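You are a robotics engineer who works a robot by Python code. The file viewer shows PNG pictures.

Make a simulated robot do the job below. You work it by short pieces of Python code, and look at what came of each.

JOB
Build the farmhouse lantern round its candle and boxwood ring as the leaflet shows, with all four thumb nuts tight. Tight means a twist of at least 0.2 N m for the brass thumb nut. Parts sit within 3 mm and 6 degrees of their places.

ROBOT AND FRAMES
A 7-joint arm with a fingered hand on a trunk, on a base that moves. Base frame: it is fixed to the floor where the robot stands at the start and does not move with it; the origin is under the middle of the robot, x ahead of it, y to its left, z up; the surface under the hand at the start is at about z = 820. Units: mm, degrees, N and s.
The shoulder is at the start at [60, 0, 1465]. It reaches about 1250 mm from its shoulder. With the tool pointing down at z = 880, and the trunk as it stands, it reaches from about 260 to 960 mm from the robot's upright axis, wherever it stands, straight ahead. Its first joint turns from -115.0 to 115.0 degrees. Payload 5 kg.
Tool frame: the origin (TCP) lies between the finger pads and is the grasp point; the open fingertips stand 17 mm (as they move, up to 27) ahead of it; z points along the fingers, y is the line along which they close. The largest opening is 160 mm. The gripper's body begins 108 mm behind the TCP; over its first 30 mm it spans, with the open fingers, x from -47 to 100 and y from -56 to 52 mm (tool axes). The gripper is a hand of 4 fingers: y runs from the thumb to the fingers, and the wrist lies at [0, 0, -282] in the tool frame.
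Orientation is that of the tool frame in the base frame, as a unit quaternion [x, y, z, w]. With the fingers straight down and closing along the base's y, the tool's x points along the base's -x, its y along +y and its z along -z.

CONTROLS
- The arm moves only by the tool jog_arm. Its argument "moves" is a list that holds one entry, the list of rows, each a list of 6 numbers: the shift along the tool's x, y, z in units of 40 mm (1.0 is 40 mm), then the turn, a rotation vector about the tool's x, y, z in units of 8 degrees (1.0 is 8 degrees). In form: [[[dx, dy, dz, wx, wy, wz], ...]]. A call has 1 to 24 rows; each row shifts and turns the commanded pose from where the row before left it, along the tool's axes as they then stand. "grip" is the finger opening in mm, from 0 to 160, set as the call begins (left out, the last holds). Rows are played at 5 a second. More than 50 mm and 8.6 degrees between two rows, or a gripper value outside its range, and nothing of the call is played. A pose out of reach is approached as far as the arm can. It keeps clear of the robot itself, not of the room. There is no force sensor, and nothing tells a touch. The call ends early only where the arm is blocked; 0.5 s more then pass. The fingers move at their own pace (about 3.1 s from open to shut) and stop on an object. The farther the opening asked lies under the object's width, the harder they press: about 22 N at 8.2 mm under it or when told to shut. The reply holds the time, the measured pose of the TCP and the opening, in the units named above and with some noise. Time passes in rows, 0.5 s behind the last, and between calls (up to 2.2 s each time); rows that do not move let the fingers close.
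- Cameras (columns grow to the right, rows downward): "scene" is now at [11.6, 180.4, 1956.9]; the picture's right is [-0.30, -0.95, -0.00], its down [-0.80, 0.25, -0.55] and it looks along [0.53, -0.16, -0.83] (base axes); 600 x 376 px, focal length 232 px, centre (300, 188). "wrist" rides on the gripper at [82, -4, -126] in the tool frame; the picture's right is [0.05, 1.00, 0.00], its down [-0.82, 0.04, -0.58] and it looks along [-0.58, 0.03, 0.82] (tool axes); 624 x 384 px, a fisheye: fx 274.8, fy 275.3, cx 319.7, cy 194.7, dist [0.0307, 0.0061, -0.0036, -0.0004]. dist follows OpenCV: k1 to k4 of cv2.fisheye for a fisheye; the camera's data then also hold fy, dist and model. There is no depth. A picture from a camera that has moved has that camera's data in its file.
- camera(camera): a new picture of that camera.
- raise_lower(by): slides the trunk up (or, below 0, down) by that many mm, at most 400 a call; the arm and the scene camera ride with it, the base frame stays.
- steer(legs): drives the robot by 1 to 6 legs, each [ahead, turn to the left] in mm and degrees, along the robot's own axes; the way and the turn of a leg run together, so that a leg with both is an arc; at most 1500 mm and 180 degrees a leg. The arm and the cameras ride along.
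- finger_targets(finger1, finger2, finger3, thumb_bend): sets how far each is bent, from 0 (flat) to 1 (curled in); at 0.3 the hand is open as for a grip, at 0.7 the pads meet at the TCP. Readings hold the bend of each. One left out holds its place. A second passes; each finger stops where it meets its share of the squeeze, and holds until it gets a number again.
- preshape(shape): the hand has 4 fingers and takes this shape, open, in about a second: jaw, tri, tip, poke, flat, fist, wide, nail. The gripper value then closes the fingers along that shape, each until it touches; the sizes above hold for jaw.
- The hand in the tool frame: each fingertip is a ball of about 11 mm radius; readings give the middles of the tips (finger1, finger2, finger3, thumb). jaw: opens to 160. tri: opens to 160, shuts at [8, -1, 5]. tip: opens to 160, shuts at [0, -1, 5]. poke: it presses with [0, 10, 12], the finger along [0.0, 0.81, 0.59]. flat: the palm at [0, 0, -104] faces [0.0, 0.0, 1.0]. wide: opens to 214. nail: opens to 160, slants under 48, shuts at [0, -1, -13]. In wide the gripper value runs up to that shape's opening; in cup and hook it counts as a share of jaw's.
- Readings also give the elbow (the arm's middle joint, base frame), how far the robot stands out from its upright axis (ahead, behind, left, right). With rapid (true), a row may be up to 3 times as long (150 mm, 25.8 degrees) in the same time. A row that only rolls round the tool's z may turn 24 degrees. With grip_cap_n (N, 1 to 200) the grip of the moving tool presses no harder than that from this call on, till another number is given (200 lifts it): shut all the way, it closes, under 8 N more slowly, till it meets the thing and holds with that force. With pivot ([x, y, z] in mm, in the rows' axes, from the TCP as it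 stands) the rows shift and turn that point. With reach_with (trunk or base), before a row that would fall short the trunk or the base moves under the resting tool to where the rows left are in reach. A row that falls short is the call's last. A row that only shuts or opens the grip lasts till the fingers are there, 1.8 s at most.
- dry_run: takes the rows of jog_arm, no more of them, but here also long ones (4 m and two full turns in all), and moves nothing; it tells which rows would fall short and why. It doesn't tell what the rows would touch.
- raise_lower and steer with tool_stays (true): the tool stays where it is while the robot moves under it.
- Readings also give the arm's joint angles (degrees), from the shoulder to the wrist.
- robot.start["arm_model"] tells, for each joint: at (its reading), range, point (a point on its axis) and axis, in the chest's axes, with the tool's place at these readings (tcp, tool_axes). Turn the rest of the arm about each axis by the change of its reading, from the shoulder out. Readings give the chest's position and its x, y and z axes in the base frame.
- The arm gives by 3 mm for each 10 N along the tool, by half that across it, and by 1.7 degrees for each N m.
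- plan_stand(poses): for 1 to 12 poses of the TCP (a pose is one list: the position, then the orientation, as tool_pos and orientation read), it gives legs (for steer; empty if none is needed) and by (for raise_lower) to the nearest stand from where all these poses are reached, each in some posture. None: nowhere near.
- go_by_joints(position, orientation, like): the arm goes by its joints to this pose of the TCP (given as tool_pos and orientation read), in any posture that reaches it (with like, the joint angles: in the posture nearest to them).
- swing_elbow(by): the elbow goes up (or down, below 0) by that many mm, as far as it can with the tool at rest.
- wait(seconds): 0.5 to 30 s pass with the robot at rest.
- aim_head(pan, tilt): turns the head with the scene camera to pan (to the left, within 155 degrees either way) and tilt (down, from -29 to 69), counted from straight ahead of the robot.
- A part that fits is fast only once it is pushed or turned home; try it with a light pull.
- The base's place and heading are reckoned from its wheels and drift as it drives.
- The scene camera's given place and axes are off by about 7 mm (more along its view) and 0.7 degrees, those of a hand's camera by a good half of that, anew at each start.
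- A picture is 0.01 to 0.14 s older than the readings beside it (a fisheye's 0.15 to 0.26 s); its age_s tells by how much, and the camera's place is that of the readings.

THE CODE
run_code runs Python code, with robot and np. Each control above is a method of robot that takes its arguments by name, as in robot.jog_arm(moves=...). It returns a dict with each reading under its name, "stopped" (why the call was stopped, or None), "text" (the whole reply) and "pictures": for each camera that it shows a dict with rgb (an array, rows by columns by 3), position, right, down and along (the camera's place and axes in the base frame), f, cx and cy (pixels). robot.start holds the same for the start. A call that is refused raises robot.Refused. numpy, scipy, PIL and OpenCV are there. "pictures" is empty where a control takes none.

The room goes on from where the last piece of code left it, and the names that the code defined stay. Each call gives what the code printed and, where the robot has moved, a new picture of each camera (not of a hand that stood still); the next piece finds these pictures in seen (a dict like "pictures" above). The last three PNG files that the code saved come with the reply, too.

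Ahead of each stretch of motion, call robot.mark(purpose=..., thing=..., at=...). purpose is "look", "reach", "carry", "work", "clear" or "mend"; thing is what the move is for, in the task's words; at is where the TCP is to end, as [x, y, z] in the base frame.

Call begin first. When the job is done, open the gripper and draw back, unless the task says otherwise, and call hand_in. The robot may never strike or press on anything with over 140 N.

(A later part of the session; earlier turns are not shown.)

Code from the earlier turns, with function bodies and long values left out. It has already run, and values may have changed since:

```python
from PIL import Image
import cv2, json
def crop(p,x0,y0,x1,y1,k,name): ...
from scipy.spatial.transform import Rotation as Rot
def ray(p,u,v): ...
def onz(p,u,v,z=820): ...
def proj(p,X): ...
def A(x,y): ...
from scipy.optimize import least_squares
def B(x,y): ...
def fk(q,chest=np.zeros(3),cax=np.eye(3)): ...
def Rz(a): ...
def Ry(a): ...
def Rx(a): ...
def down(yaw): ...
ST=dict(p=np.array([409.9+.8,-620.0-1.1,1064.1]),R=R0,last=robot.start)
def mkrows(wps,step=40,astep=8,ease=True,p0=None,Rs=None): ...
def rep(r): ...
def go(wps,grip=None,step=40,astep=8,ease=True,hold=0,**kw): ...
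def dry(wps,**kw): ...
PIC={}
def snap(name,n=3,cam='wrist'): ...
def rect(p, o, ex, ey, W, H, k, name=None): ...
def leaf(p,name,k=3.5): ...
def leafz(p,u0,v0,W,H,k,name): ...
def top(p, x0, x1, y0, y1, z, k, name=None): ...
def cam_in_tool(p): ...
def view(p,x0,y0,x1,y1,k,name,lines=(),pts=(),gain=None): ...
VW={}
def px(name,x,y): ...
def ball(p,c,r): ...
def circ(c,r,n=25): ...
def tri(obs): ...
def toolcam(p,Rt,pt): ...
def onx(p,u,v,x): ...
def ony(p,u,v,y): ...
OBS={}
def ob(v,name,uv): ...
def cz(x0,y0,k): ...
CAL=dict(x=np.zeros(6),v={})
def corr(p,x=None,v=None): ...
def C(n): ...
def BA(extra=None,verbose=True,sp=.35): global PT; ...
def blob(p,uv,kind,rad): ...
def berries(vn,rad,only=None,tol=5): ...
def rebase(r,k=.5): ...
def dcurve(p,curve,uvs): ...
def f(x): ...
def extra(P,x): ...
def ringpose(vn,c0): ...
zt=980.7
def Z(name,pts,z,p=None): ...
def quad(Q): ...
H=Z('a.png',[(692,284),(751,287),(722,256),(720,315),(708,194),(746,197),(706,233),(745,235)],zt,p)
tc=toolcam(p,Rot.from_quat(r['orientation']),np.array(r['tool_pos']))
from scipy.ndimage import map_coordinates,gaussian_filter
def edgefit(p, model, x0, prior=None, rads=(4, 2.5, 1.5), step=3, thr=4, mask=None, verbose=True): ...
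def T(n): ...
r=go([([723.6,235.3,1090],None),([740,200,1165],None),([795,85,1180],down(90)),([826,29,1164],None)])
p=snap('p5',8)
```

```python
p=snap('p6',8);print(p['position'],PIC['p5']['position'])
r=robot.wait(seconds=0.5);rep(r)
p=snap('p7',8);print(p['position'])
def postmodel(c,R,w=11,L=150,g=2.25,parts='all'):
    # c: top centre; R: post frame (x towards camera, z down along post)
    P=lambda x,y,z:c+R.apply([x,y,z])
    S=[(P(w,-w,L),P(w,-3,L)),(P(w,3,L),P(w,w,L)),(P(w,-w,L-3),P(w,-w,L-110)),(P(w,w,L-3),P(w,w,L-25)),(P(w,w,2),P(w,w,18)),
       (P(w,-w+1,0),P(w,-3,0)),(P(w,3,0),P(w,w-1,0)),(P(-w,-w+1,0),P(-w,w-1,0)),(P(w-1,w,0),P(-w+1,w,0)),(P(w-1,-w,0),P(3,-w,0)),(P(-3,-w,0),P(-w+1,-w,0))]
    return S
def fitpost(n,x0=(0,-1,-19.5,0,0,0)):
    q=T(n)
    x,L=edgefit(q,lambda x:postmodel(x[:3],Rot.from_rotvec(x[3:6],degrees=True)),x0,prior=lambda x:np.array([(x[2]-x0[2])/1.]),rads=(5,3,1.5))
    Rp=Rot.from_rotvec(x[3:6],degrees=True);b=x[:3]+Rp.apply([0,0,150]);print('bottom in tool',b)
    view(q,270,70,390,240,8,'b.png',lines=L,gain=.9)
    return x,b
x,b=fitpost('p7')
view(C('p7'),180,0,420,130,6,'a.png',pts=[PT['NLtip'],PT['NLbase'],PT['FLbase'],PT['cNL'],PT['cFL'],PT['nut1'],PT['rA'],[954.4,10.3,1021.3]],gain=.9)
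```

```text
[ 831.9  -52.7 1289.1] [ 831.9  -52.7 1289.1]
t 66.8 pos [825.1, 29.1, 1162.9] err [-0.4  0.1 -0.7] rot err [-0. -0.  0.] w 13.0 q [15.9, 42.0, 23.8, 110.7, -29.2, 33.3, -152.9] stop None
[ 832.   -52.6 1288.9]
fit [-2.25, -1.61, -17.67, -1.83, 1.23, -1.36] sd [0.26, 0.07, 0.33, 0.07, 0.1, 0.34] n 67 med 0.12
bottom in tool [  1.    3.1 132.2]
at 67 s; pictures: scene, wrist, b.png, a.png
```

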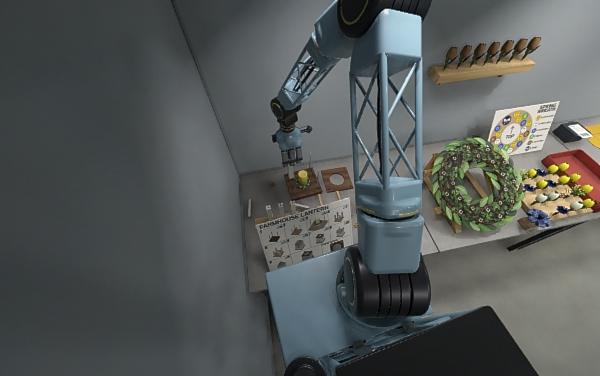

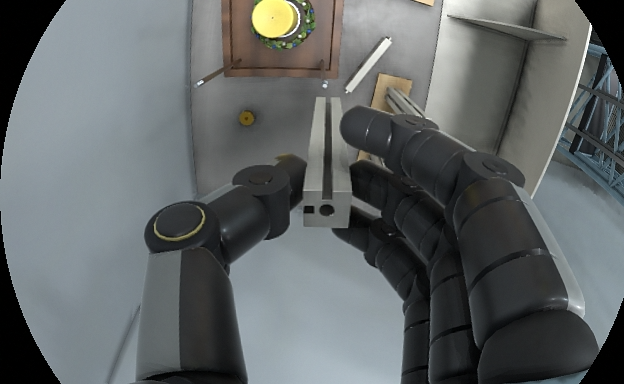

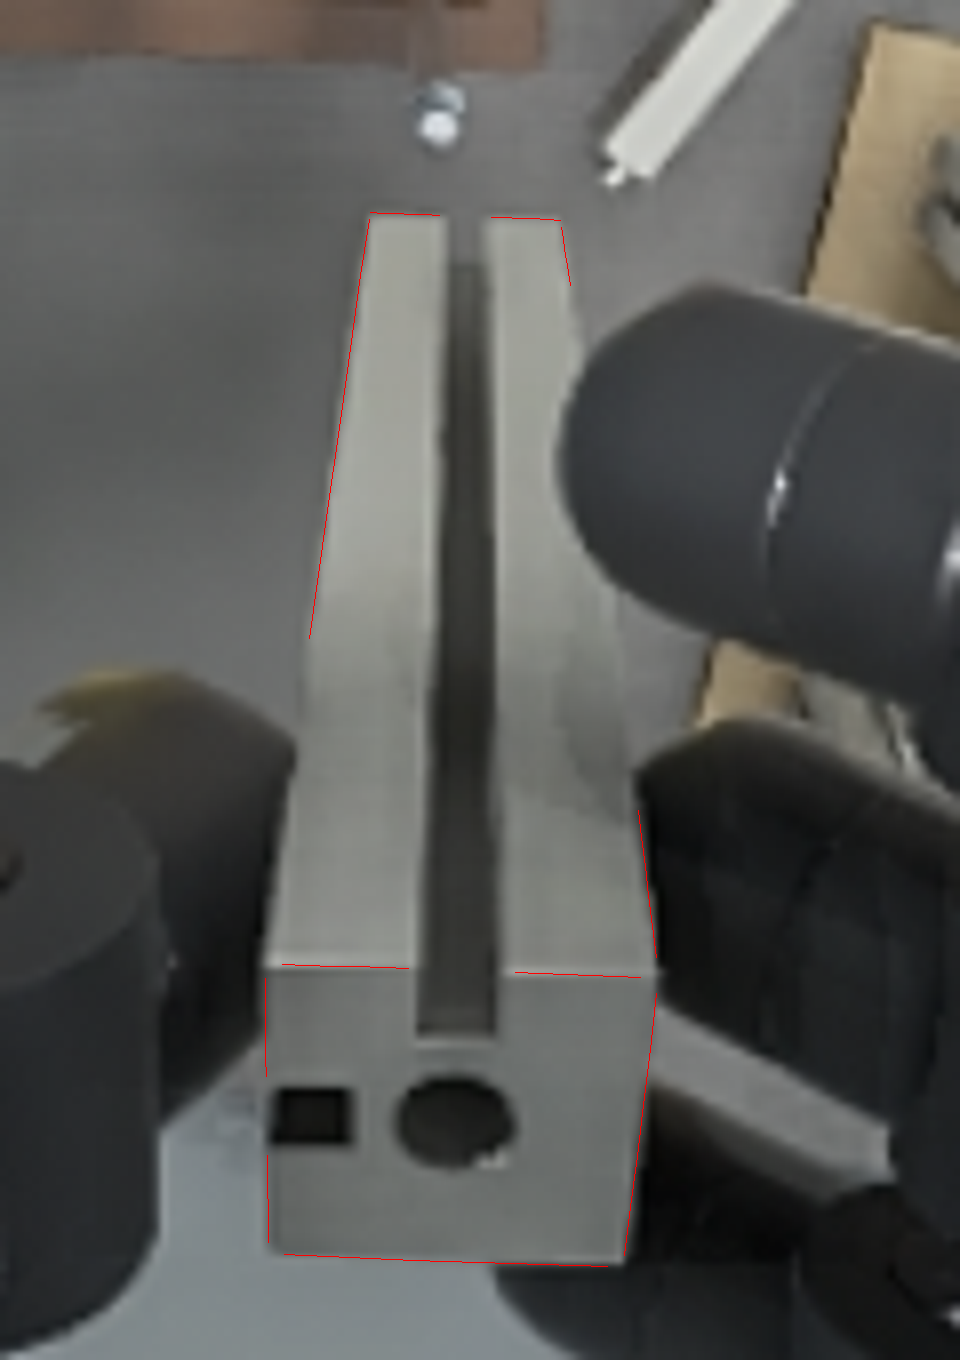

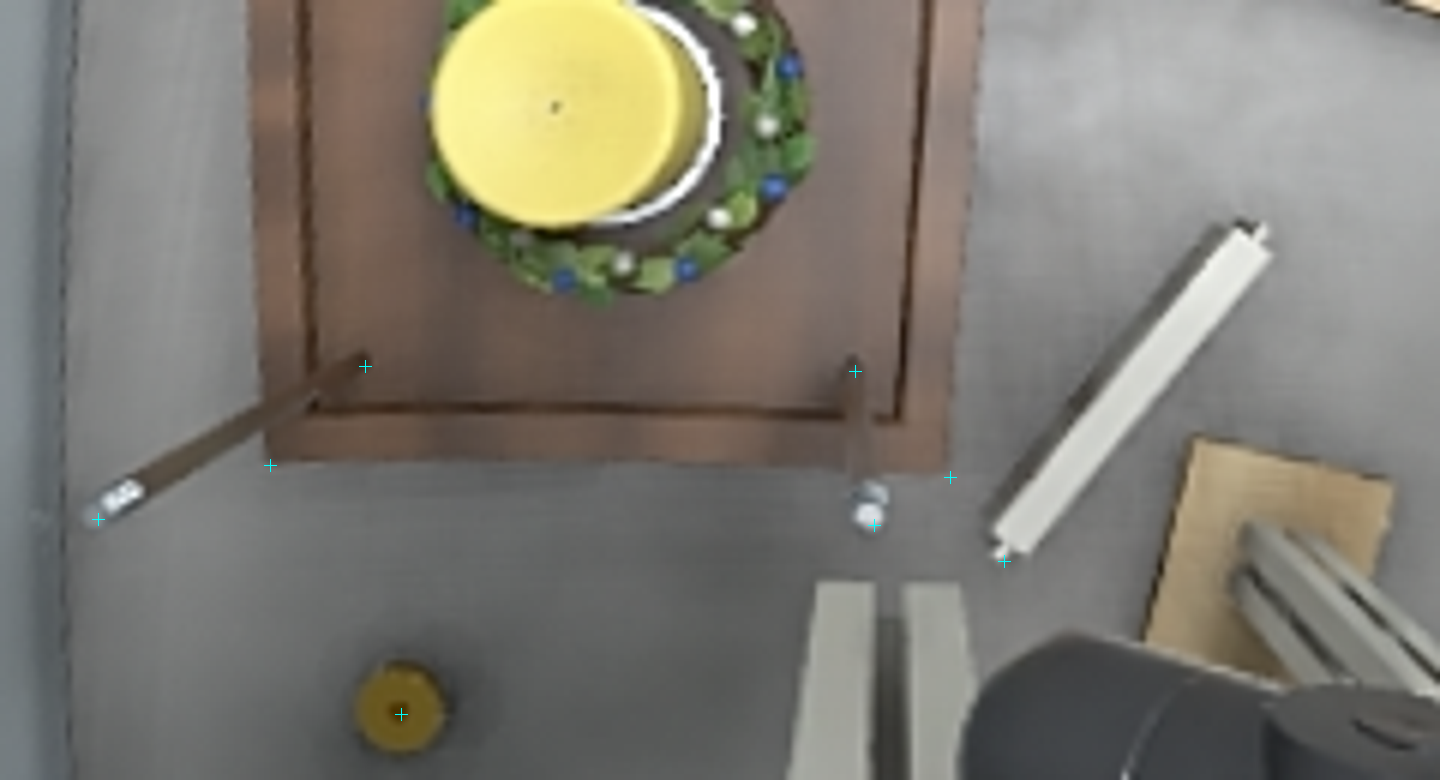

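```python
LY=-0.25;LC=np.array([890.15,-53.5])
ROD={k:np.r_[LC+Rz(LY).apply([sx*64,sy*64,0])[:2],1021.3] for k,(sx,sy) in dict(NL=(-1,1),NR=(-1,-1),FL=(1,1),FR=(1,-1)).items()}
def locate(n,feats,name='a.png',sp=.35):
    # feats: [(X,(x,y) in view)] -> true tool pose from the picture
    p=corr(PIC[n]);X=np.array([f[0] for f in feats]);U=np.array([px(name,*f[1]) for f in feats])
    rr=least_squares(lambda v:np.r_[((proj(corr(PIC[n],None,v),X)-U)/sp).ravel(),v/np.array([1.5,1.5,.8,.12,.12,.12])],np.zeros(6),loss='soft_l1',f_scale=2)
    CAL['v'][n]=rr.x;print('view corr',np.round(rr.x,2).tolist(),'res',np.round(rr.fun[:-6]*sp,1).tolist())
    return toolpose(n)
def toolpose(n):
    q=C(n);t=T(n);M=lambda q:np.array([q['right'],q['down'],q['along']]).T
    Rt=Rot.from_matrix(M(q)@M(t).T);return q['position']-Rt.apply(t['position']),Rt
pt,Rt=locate('p7',[(ROD['NL'],(870,514)),(ROD['FL'],(95,515)),(PT['NLbase'],(852,363)),(PT['FLbase'],(361,361)),(PT['cNL'],(946,471)),(PT['cFL'],(265,461)),(PT['nut1'],(399,711)),(PT['rA'],(1001,555))])
print(pt,(Rt*ST['R'].inv()).as_rotvec(degrees=True),ST['p'],'bottom',pt+Rt.apply(b))
def setST(pt,Rt): ST['p']=pt.copy();ST['R']=Rt
setST(pt,Rt)
HP=dict(R=Rot.from_rotvec(x[3:6],degrees=True),b=b)
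def postpose(k,yaw,dz):
    R=down(yaw+LY)*HP['R'].inv();return ROD[k]+[0,0,dz]-R.apply(HP['b']),R
r=go([postpose('NL',90,4)],step=10,hold=2)
p=snap('p8',8)
view(C('p8'),180,0,420,130,6,'a.png',pts=[ROD['NL'],PT['NLbase'],PT['FLbase'],PT['cNL'],PT['cFL'],PT['nut1'],PT['rA'],ROD['FL']],gain=.9)
```

```text
view corr [-0.55, 0.97, 0.24, 0.1, 0.09, -0.08] res [0.0, 0.1, -0.3, -0.3, -0.0, 0.5, -0.0, 0.1, 0.2, -0.0, 0.3, -0.0, -0.1, -0.1, 0.0, 0.1]
[ 826.7   30.4 1163.4] [0.2 0.2 0. ] [ 825.5   29.1 1163.6] bottom [ 823.    30.  1031.2]
t 68.1 pos [825.0, 5.8, 1156.8] err [-0.3 -3.1 -0.7] rot err [-0.2 -0.  -0.2] w 13.0 q [18.0, 41.7, 23.0, 112.6, -29.8, 29.4, -152.7] stop None
at 68 s; pictures: scene, wrist, a.png
```

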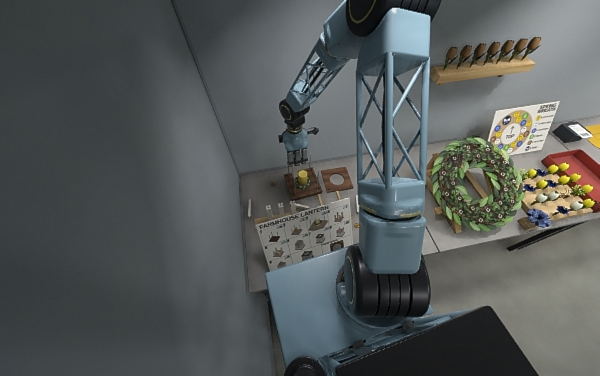

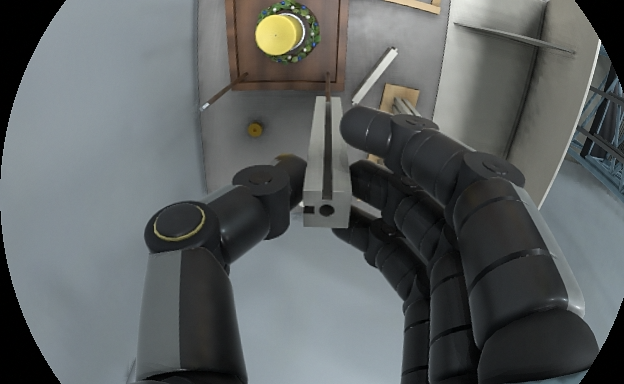

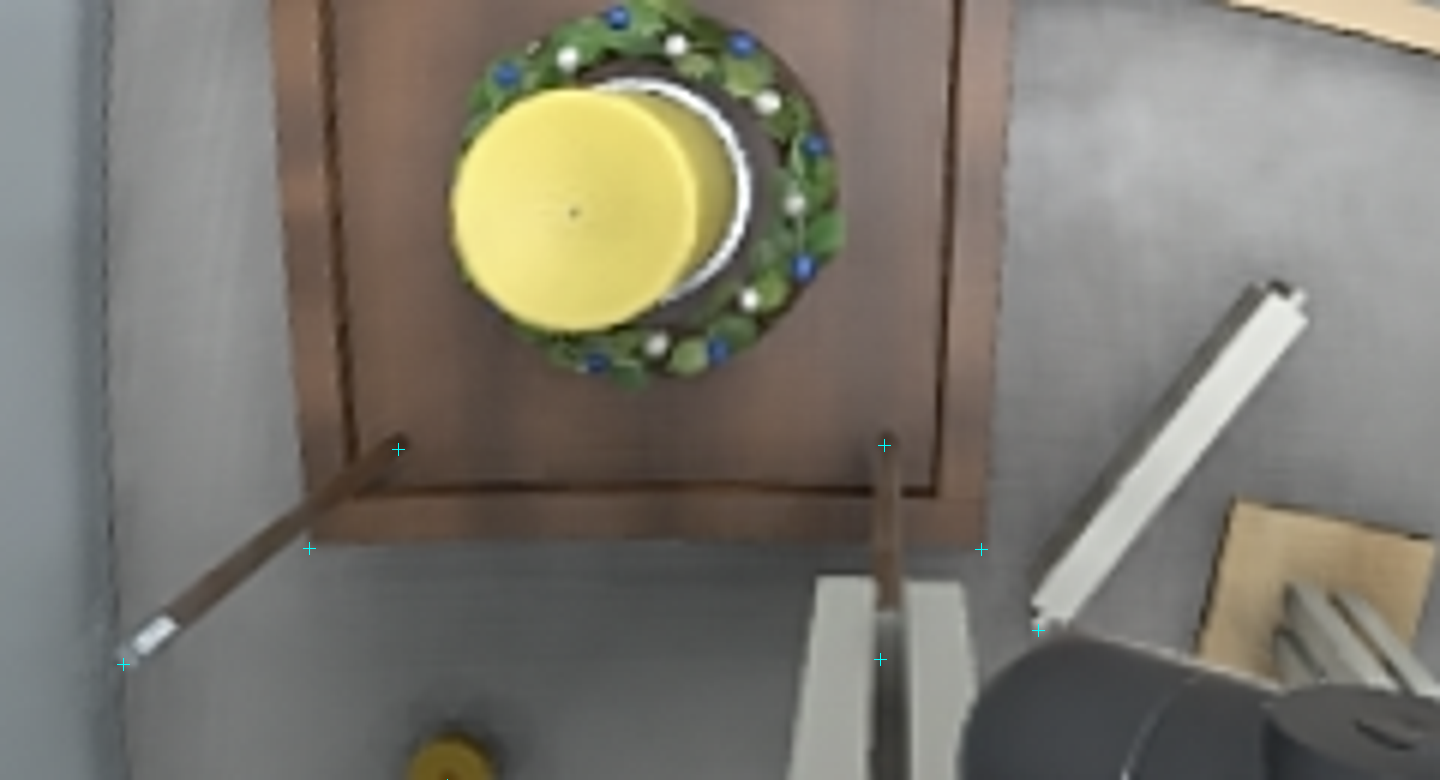

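```python
def sil(p,c,r,z0,z1):
    d=np.array(c[:2])-p['position'][:2];d/=np.linalg.norm(d);n=np.array([-d[1],d[0]])
    return [(np.r_[c[:2]+s*r*n,z0],np.r_[c[:2]+s*r*n,z1]) for s in(-1,1)]
def Lw(x,y,z,L=None):
    L=LAN if L is None else L
    return np.r_[L[:2]+Rz(L[2]).apply([x,y,0])[:2],z]
LAN=np.array([890.15,-53.5,-0.25])
SG=dict(NL=(-1,1),NR=(-1,-1),FL=(1,1),FR=(1,-1))
def basemodel(p,L,hw=90,zr=850,rr=3,rods=('NL','NR','FL','FR'),zrod=(880,1005),sp=64):
    S=[];c=Rz(-L[2]).apply(np.r_[p['position'][:2]-L[:2],0])
    for ax in(0,1):
        for s in(-1,1):
            z=zr if s*c[ax]<hw else 820   # silhouette edge
            a=[0,0];b=[0,0];a[ax]=b[ax]=s*hw;a[1-ax]=-hw+3;b[1-ax]=hw-3
            if z==zr:
                for t in range(4):
                    aa=np.array(a)+(np.array(b)-a)*t/4;bb=np.array(a)+(np.array(b)-a)*(t+1)/4
                    S.append((Lw(*aa,z,L),Lw(*bb,z,L)))
    for k in rods: S+=sil(p,Lw(SG[k][0]*sp,SG[k][1]*sp,0,L),rr,*zrod)
    return S
def handmask(n,extra=None):
    im=cv2.GaussianBlur(PIC[n]['rgb'],(0,0),1.2).astype(int);m=((im.max(2)<72)&(im.max(2)-im.min(2)<14)).astype(np.uint8)
    m=cv2.morphologyEx(m,cv2.MORPH_OPEN,np.ones((7,7),np.uint8));m=cv2.dilate(m,np.ones((11,11),np.uint8))
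    if extra is not None:
        uv=proj(T(n),extra);hull=cv2.convexHull(np.round(uv).astype(np.int32));mm=np.zeros_like(m);cv2.fillConvexPoly(mm,hull,1);m|=cv2.dilate(mm,np.ones((7,7),np.uint8))
    return m>0
for n in('c4','r7','o1','c8'):
    p=C(n)
    x,L=edgefit(p,lambda x:basemodel(p,x[:3],x[3],850,x[4],sp=x[5]),np.r_[LAN,90,2.8,64],mask=handmask(n),rads=(2.5,1.5))
    if n=='r7':view(p,60,0,600,330,2.8,'a.png',lines=L)
```

```text
fit [890.08, -53.2, -0.12, 90.49, 2.84, 64.04] sd [0.08, 0.09, 0.05, 0.07, 0.07, 0.11] n 151 med 0.12
fit [889.93, -53.5, -0.01, 90.21, 2.88, 63.91] sd [0.04, 0.05, 0.02, 0.04, 0.02, 0.04] n 390 med 0.14
fit [889.76, -52.88, -0.13, 90.85, 2.81, 63.63] sd [0.74, 0.5, 0.06, 0.61, 0.08, 0.25] n 144 med 0.09
fit [890.24, -53.1, -0.04, 90.68, 2.88, 64.09] sd [0.04, 0.06, 0.01, 0.05, 0.01, 0.05] n 373 med 0.18
at 68 s; pictures: a.png
```

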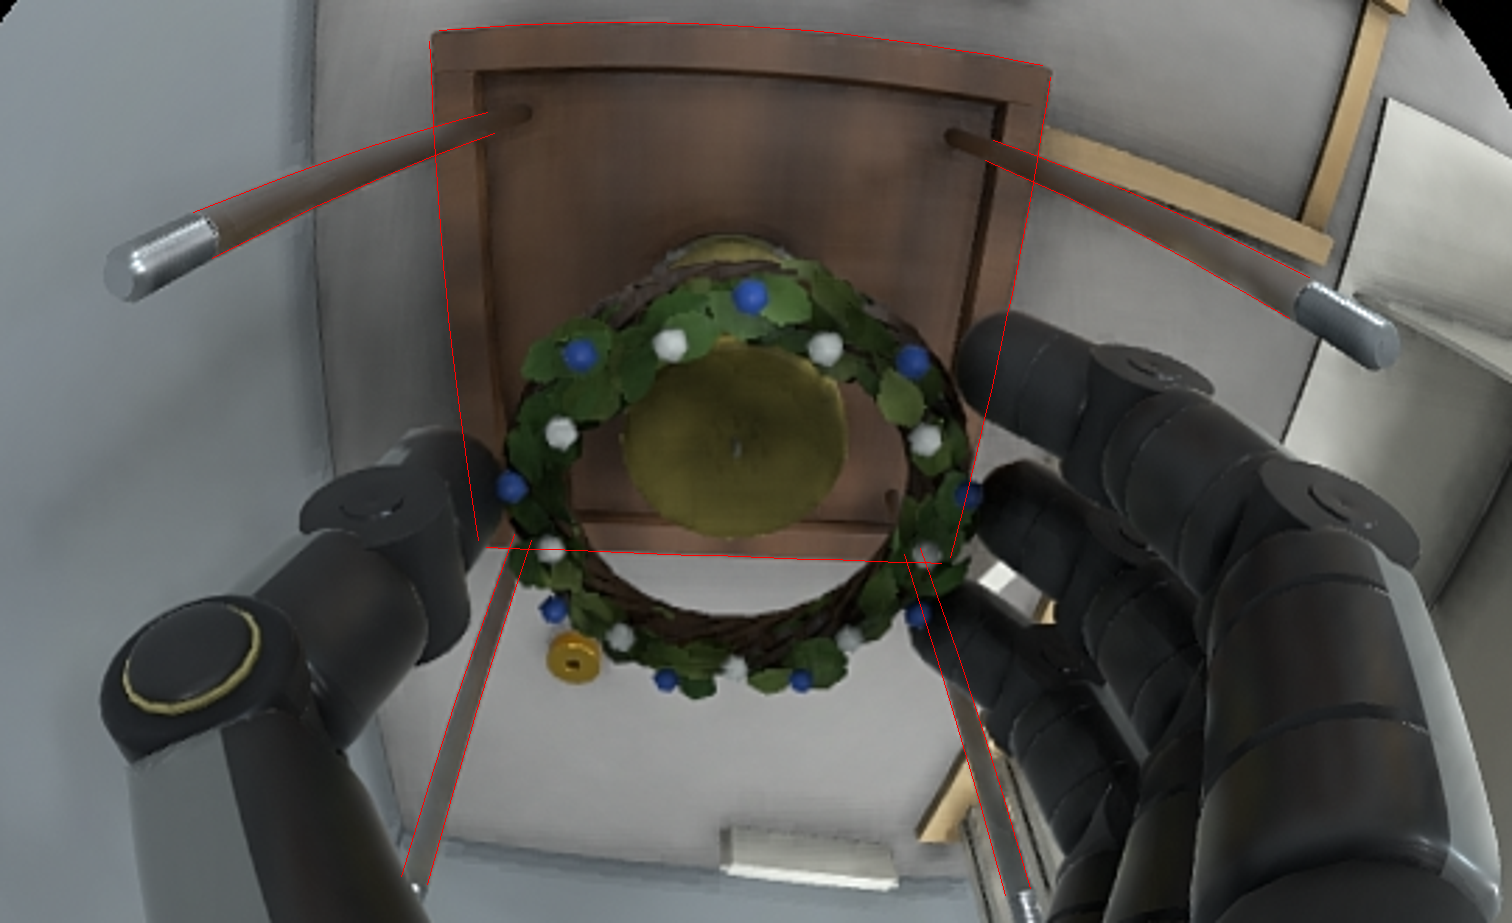

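```python
LAN=np.array([890.05,-53.3,-0.05]);LY=LAN[2]
ROD={k:Lw(s[0]*64,s[1]*64,1021.3) for k,s in SG.items()}
def inv_v(X,v,tcp):
    return tcp+Rot.from_rotvec(v[3:],degrees=True).inv().apply(np.array(X)-v[:3]-tcp)
def loc(n,segs,held=None,show=None,rads=(3,2,1.5),sig=(1.5,1.5,.7,.12,.12,.12)):
    p=corr(PIC[n]);tcp=PIC[n]['cp'];S=segs(p)
    A_=np.array([s[0] for s in S]);B_=np.array([s[1] for s in S]);pol=[s[2] if len(s)>2 else 0 for s in S]
    v,L=edgefit(p,lambda v:list(zip(inv_v(A_,v,tcp),inv_v(B_,v,tcp),pol)),np.zeros(6),prior=lambda v:v/np.array(sig),mask=handmask(n,held),rads=rads)
    CAL['v'][n]=v
    if show:view(C(n),*show,'a.png',lines=[s[:2] for s in S],gain=.9)
    return toolpose(n)
def heldpost(x):
    R=Rot.from_rotvec(x[3:6],degrees=True);return np.array([x[:3]+R.apply([a,b_,z]) for a in(-11,11) for b_ in(-11,11) for z in(0,150)])
xp,b=fitpost('p8',(-2,-1.6,-18.5,-1.8,1.1,-1.3))
pt,Rt=loc('p8',lambda p:basemodel(p,LAN,90.4,rr=2.85,rods=('NL','FL')),heldpost(xp),show=(180,0,420,130,6))
print(pt,'bottom-rod',pt+Rt.apply(b)-ROD['NL'],'tilt',(Rt*Rot.from_rotvec(xp[3:],degrees=True)*down(90).inv()).as_rotvec(degrees=True))
pt7,Rt7=loc('p7',lambda p:basemodel(p,LAN,90.4,rr=2.85,rods=('NL','FL')),heldpost(xp));print(pt7,proj(C('p7'),ROD['NL'])[0],cz(180,0,6)(870,514))
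```

```text
fit [-2.19, -1.65, -17.78, -1.86, 1.45, -1.09] sd [0.25, 0.06, 0.31, 0.07, 0.1, 0.35] n 67 med 0.11
bottom in tool [  1.6   3.2 132.1]
fit [-0.03, 0.67, -0.06, 0.02, -0.07, 0.31] sd [0.52, 0.52, 0.4, 0.09, 0.1, 0.12] n 95 med 0.11
[ 824.1    7.1 1157. ] bottom-rod [-0.5 -2.8  3.6] tilt [-0.3 -0.2 -0.4]
fit [-1.38, 0.69, 0.32, 0.09, 0.0, 0.09] sd [0.55, 0.52, 0.43, 0.09, 0.1, 0.09] n 100 med 0.11
[ 825.8   30.2 1163.5] [324.4  85.6] (324.58333333333337, 85.25)
at 68 s; pictures: b.png, a.png
```

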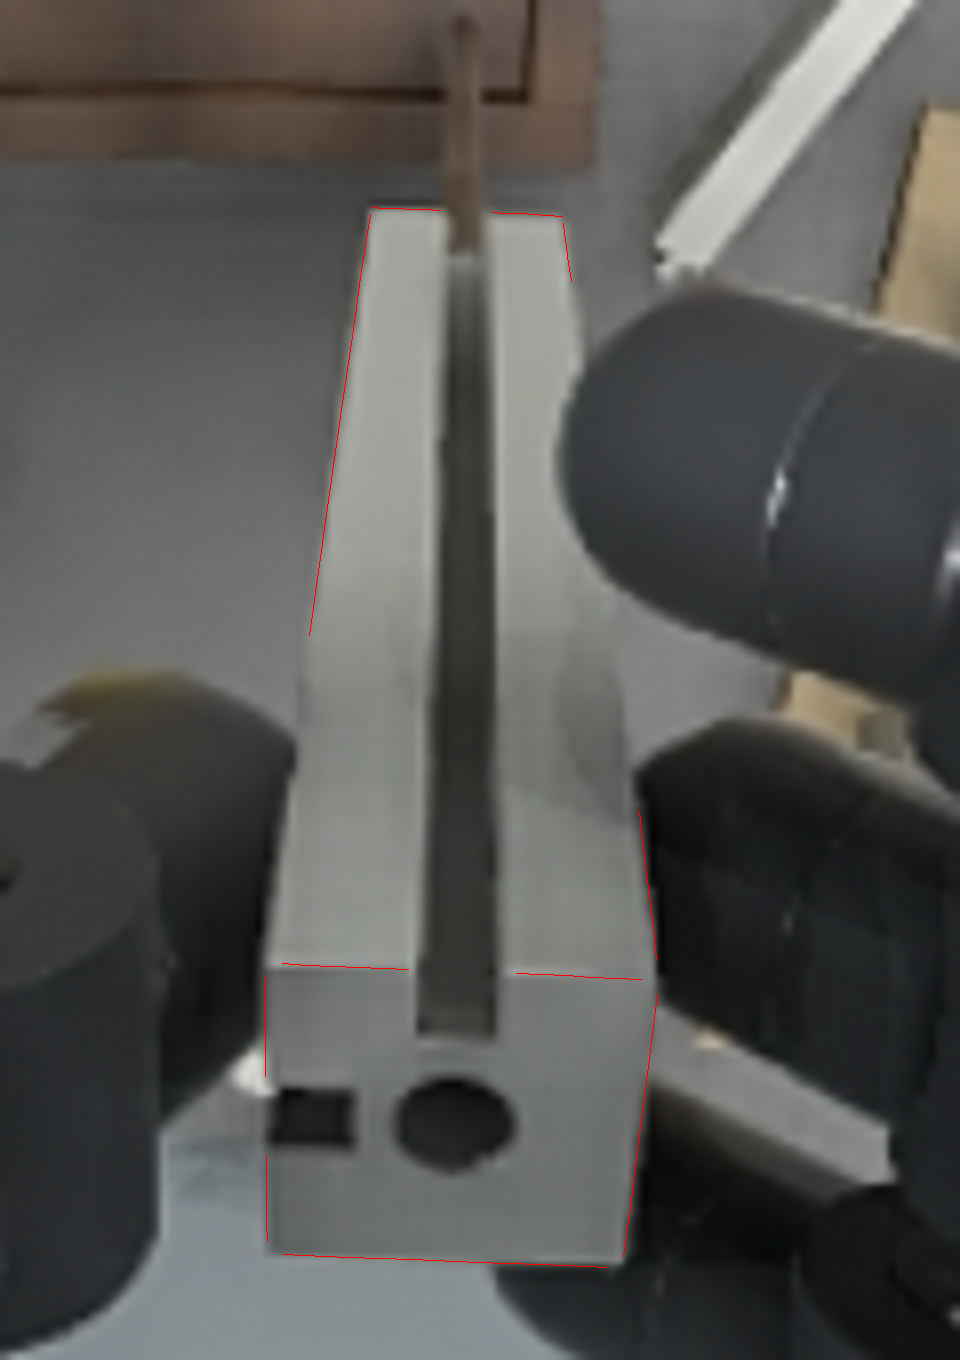

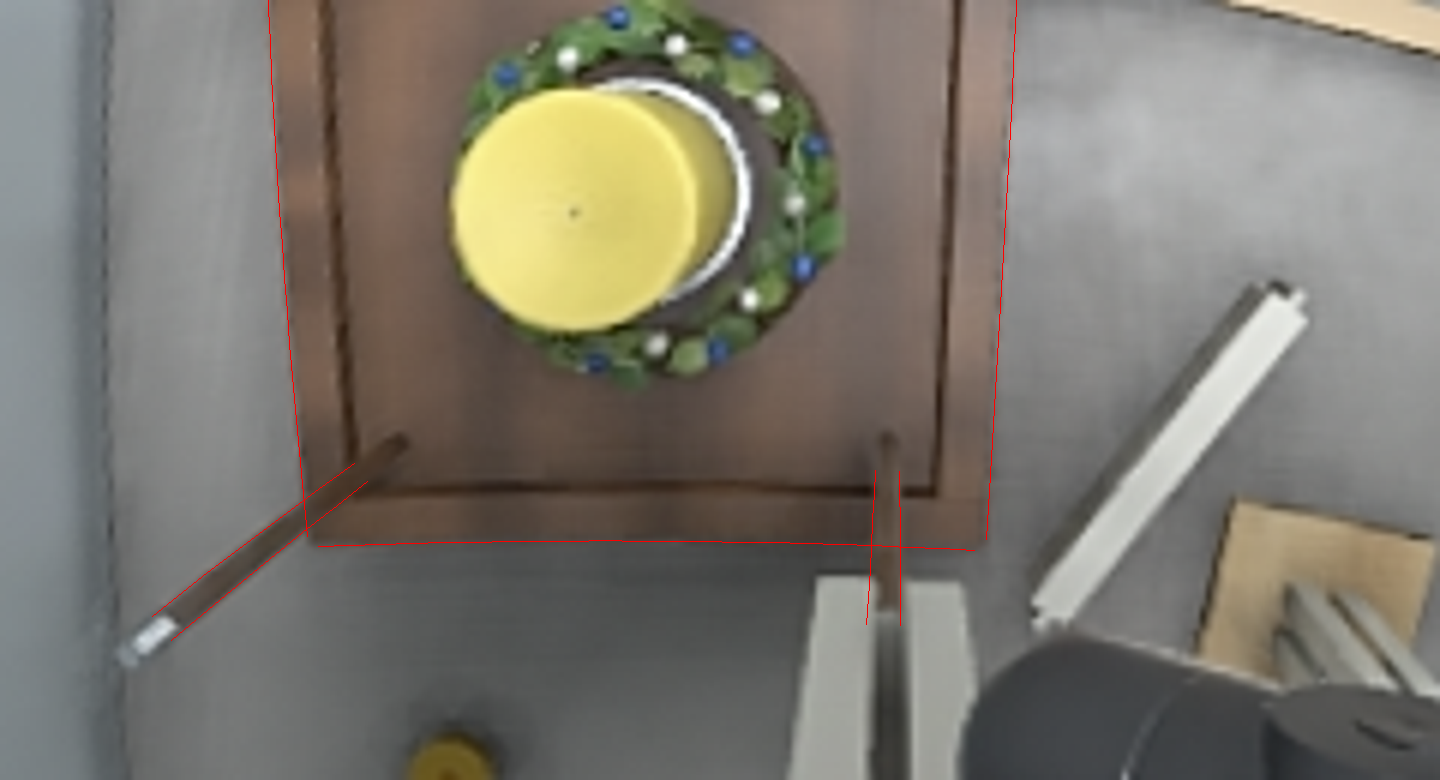

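```python
setST(pt,Rt)
r=go([(pt+[0.3,2.6,-1.5],None)],hold=2)
def chk(n,k,yaw,rods,x0,show=(180,0,420,130,6)):
    snap(n,8);xp,b=fitpost(n,x0)
    pt,Rt=loc(n,lambda p:basemodel(p,LAN,90.4,rr=2.85,rods=rods),heldpost(xp),show=show)
    e=pt+Rt.apply(b)-ROD[k]
    print(pt,'bottom-rod',e,'tilt',(Rt*Rot.from_rotvec(xp[3:],degrees=True)*down(yaw+LY).inv()).as_rotvec(degrees=True))
    HP.update(R=Rot.from_rotvec(xp[3:],degrees=True),b=b,x=xp);setST(pt,Rt);return e
x0=(-2,-1.6,-18.5,-1.8,1.1,-1.3)
e=chk('p9','NL',90,('NL','FL'),x0)
```

```text
t 68.9 pos [824.8, 9.4, 1156.2] err [ 0.4 -0.3  0.7] rot err [-0.2  0.2 -0.2] w 13.0 q [17.6, 41.7, 22.8, 112.6, -29.9, 29.3, -152.4] stop None
fit [-2.29, -1.63, -17.65, -1.86, 1.28, -1.18] sd [0.25, 0.07, 0.31, 0.07, 0.1, 0.34] n 68 med 0.14
bottom in tool [  1.1   3.2 132.2]
fit [-0.09, 0.81, 0.29, 0.06, -0.1, 0.12] sd [0.56, 0.53, 0.41, 0.09, 0.11, 0.11] n 97 med 0.09
[ 824.5    9.6 1155.9] bottom-rod [-0.3  0.2  2.3] tilt [-0.2 -0.1 -0.3]
at 69 s; pictures: scene, wrist, b.png, a.png
```

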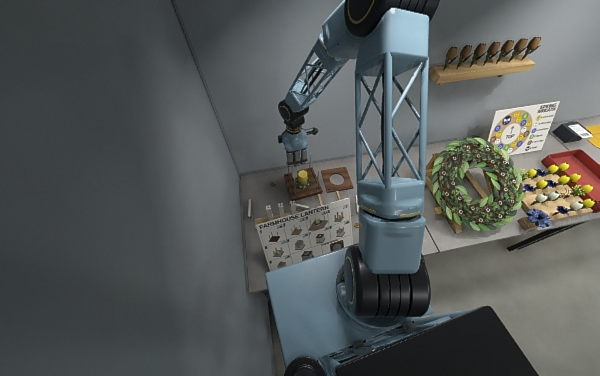

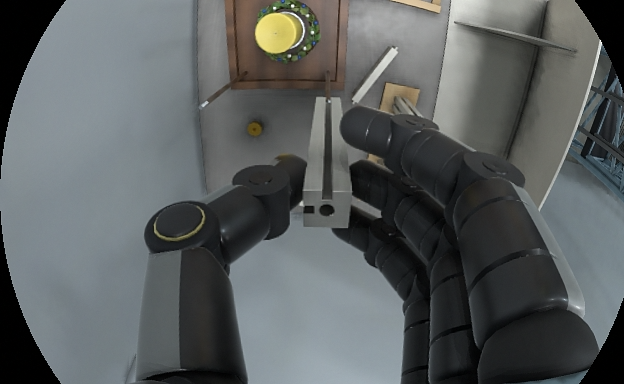

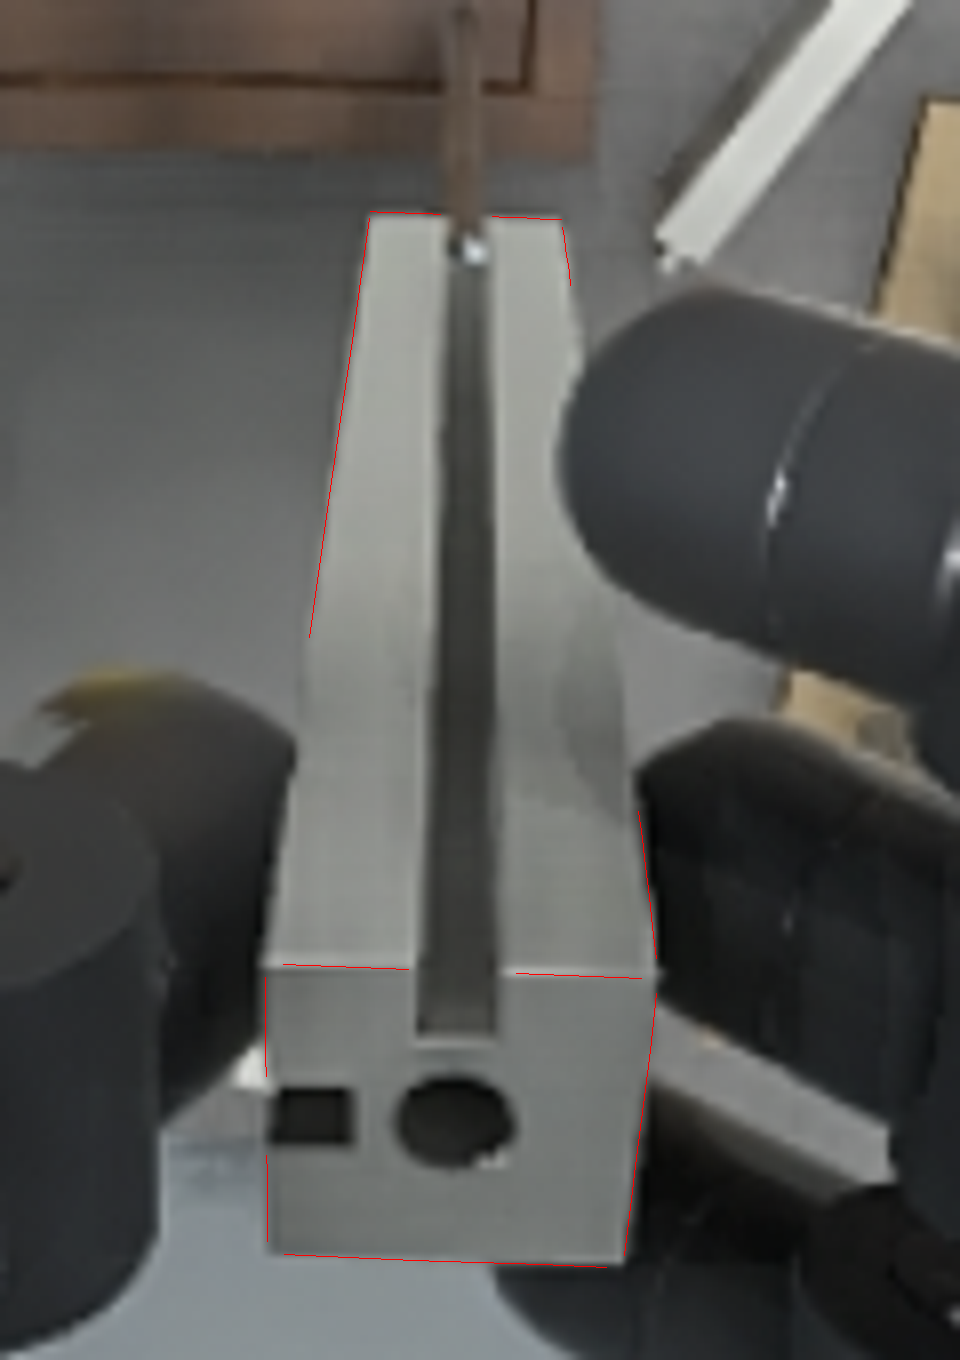

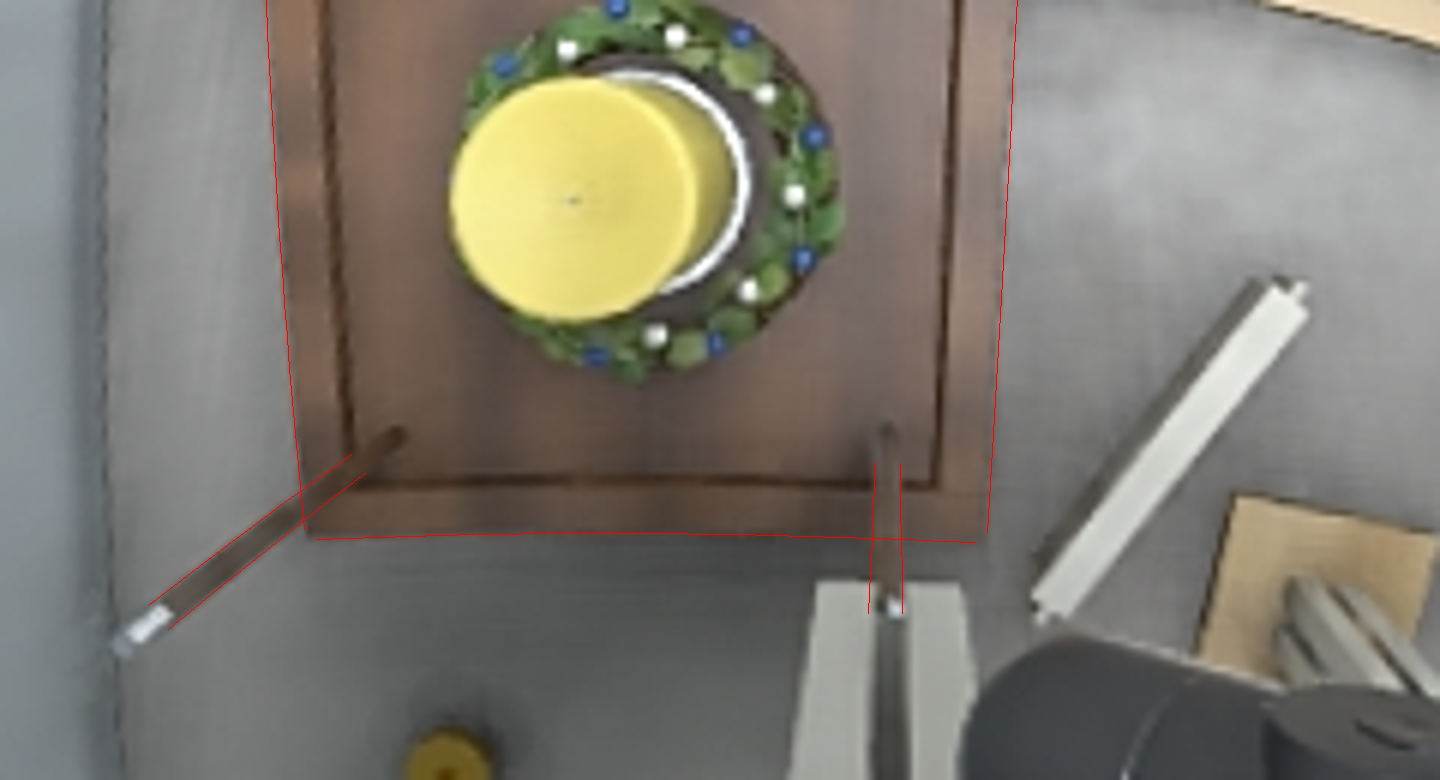

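```python
r=go([(ST['p']+[0.2,0,-12],None)],step=4,hold=1);print(r['fingertips'])
e=chk('p10','NL',90,('NL','FL'),x0)
```

```text
t 70.3 pos [824.9, 9.7, 1144.3] err [0.2 0.1 0.4] rot err [-0.2  0.1 -0.2] w 13.0 q [17.1, 42.9, 22.1, 112.5, -30.6, 28.2, -151.8] stop None
[[30.0, 13.0, 5.2], [-0.2, 19.8, 6.4], [-29.9, 14.3, 5.4], [-0.2, -20.5, 4.3]]
fit [-2.35, -1.63, -17.56, -1.87, 1.3, -1.34] sd [0.25, 0.07, 0.32, 0.07, 0.1, 0.33] n 66 med 0.12
bottom in tool [  1.1   3.2 132.3]
fit [-0.08, -0.15, -0.32, 0.04, 0.04, 0.09] sd [0.43, 0.45, 0.39, 0.09, 0.09, 0.09] n 99 med 0.11
[ 824.7    9.3 1144.1] bottom-rod [-0.2 -0.1 -9.5] tilt [-0.2 -0.1 -0.1]
at 70 s; pictures: scene, wrist, b.png, a.png
```

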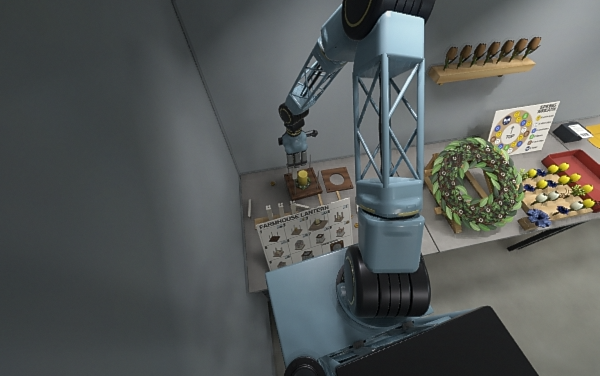

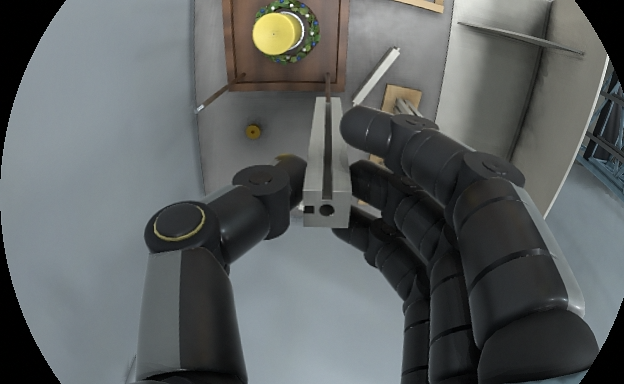

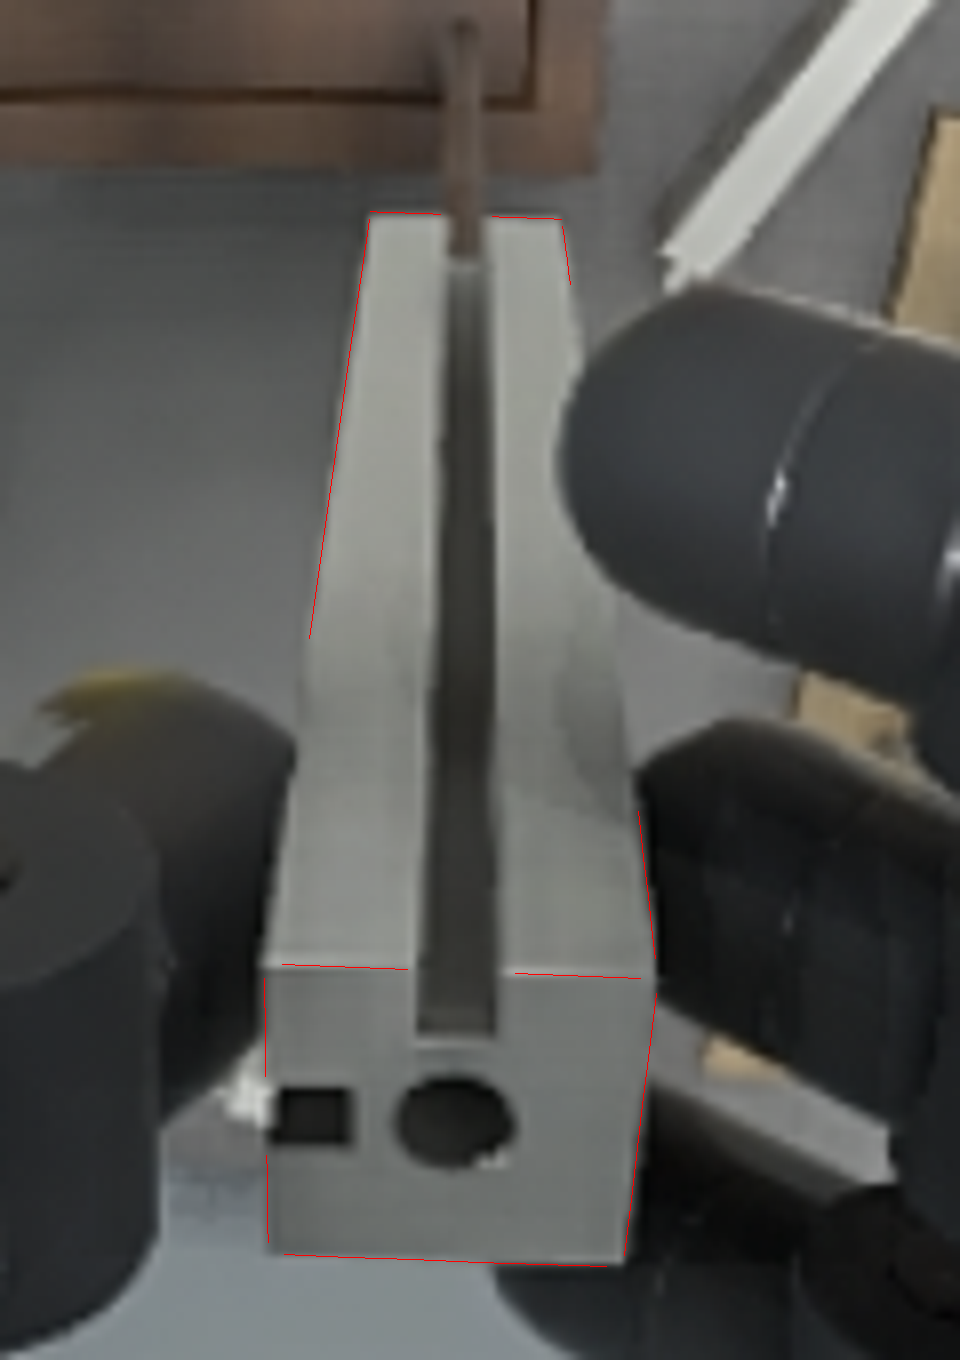

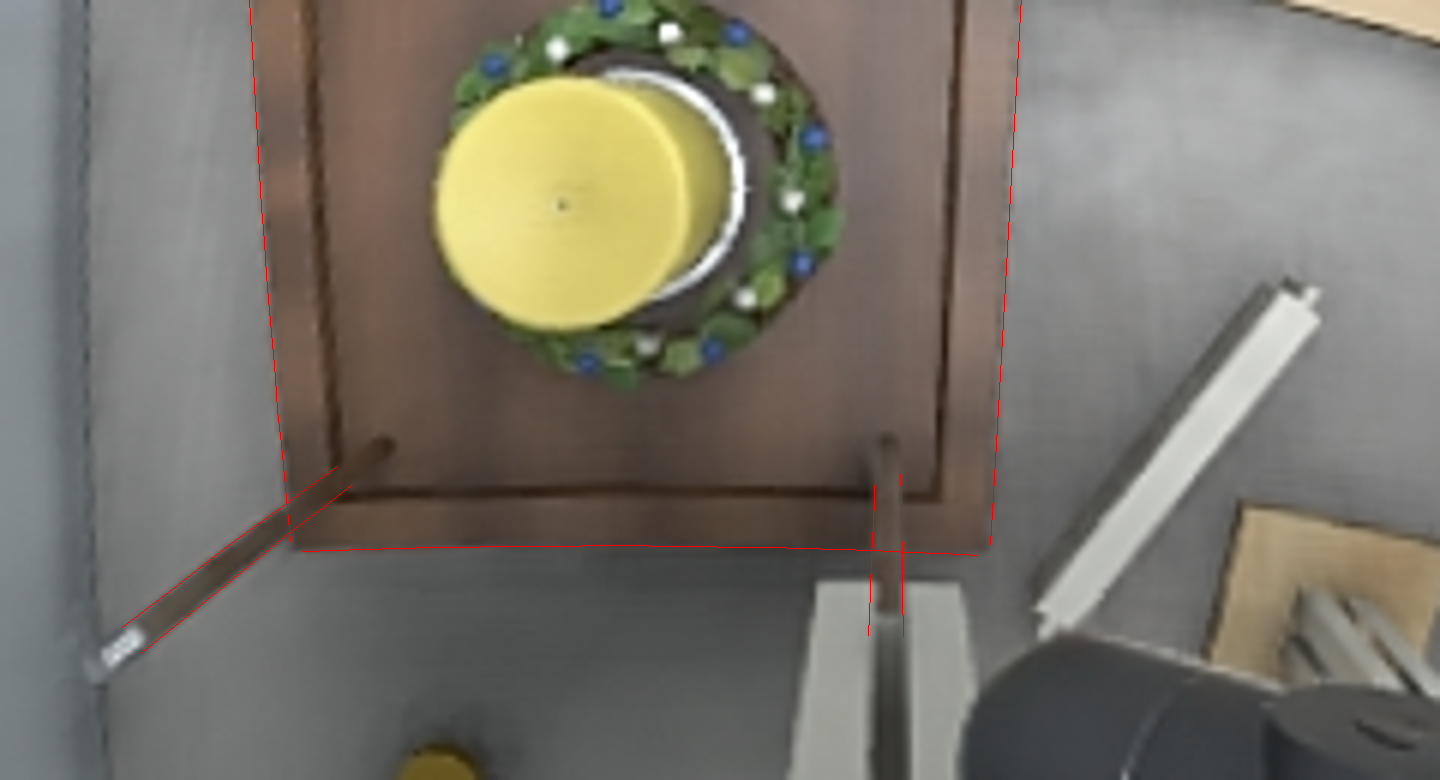

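```python
p0=ST['p'].copy()
r=go([(p0+[0,0,-80],None)],step=20);rebase(r,.6)
r=go([(p0+[0,0,-158],None)],step=20,hold=1);print(r['fingertips'])
e=chk('p11','NL',90,('FL',),x0,show=(150,0,430,200,5))
```

```text
t 71.8 pos [825.6, 8.7, 1064.5] err [ 0.9 -0.6  0.4] rot err [-0.   0.1 -0.3] w 13.1 q [12.8, 50.2, 16.5, 110.7, -33.2, 21.6, -149.4] stop None
t 73.5 pos [824.5, 9.0, 986.6] err [-0.2 -0.3  0.5] rot err [-0.2  0.  -0. ] w 12.7 q [9.6, 57.9, 12.4, 107.7, -36.1, 16.2, -146.5] stop None
[[30.6, 12.6, 4.9], [-0.2, 20.3, 6.8], [-30.3, 12.9, 5.5], [0.0, -20.9, 4.7]]
fit [-2.88, -0.88, -18.54, -1.12, 8.82, 3.31] sd [0.64, 0.08, 1.0, 0.19, 0.85, 0.67] n 24 med 0.23
bottom in tool [ 20.    2.7 129.7]
fit [0.05, -0.79, 0.31, 0.07, 0.05, 0.19] sd [0.32, 0.36, 0.23, 0.08, 0.11, 0.09] n 156 med 0.08
[825.8   9.5 986.8] bottom-rod [   0.6  -18.8 -164.6] tilt [-7.7 -0.5 -4.9]
at 74 s; pictures: scene, wrist, b.png, a.png
```

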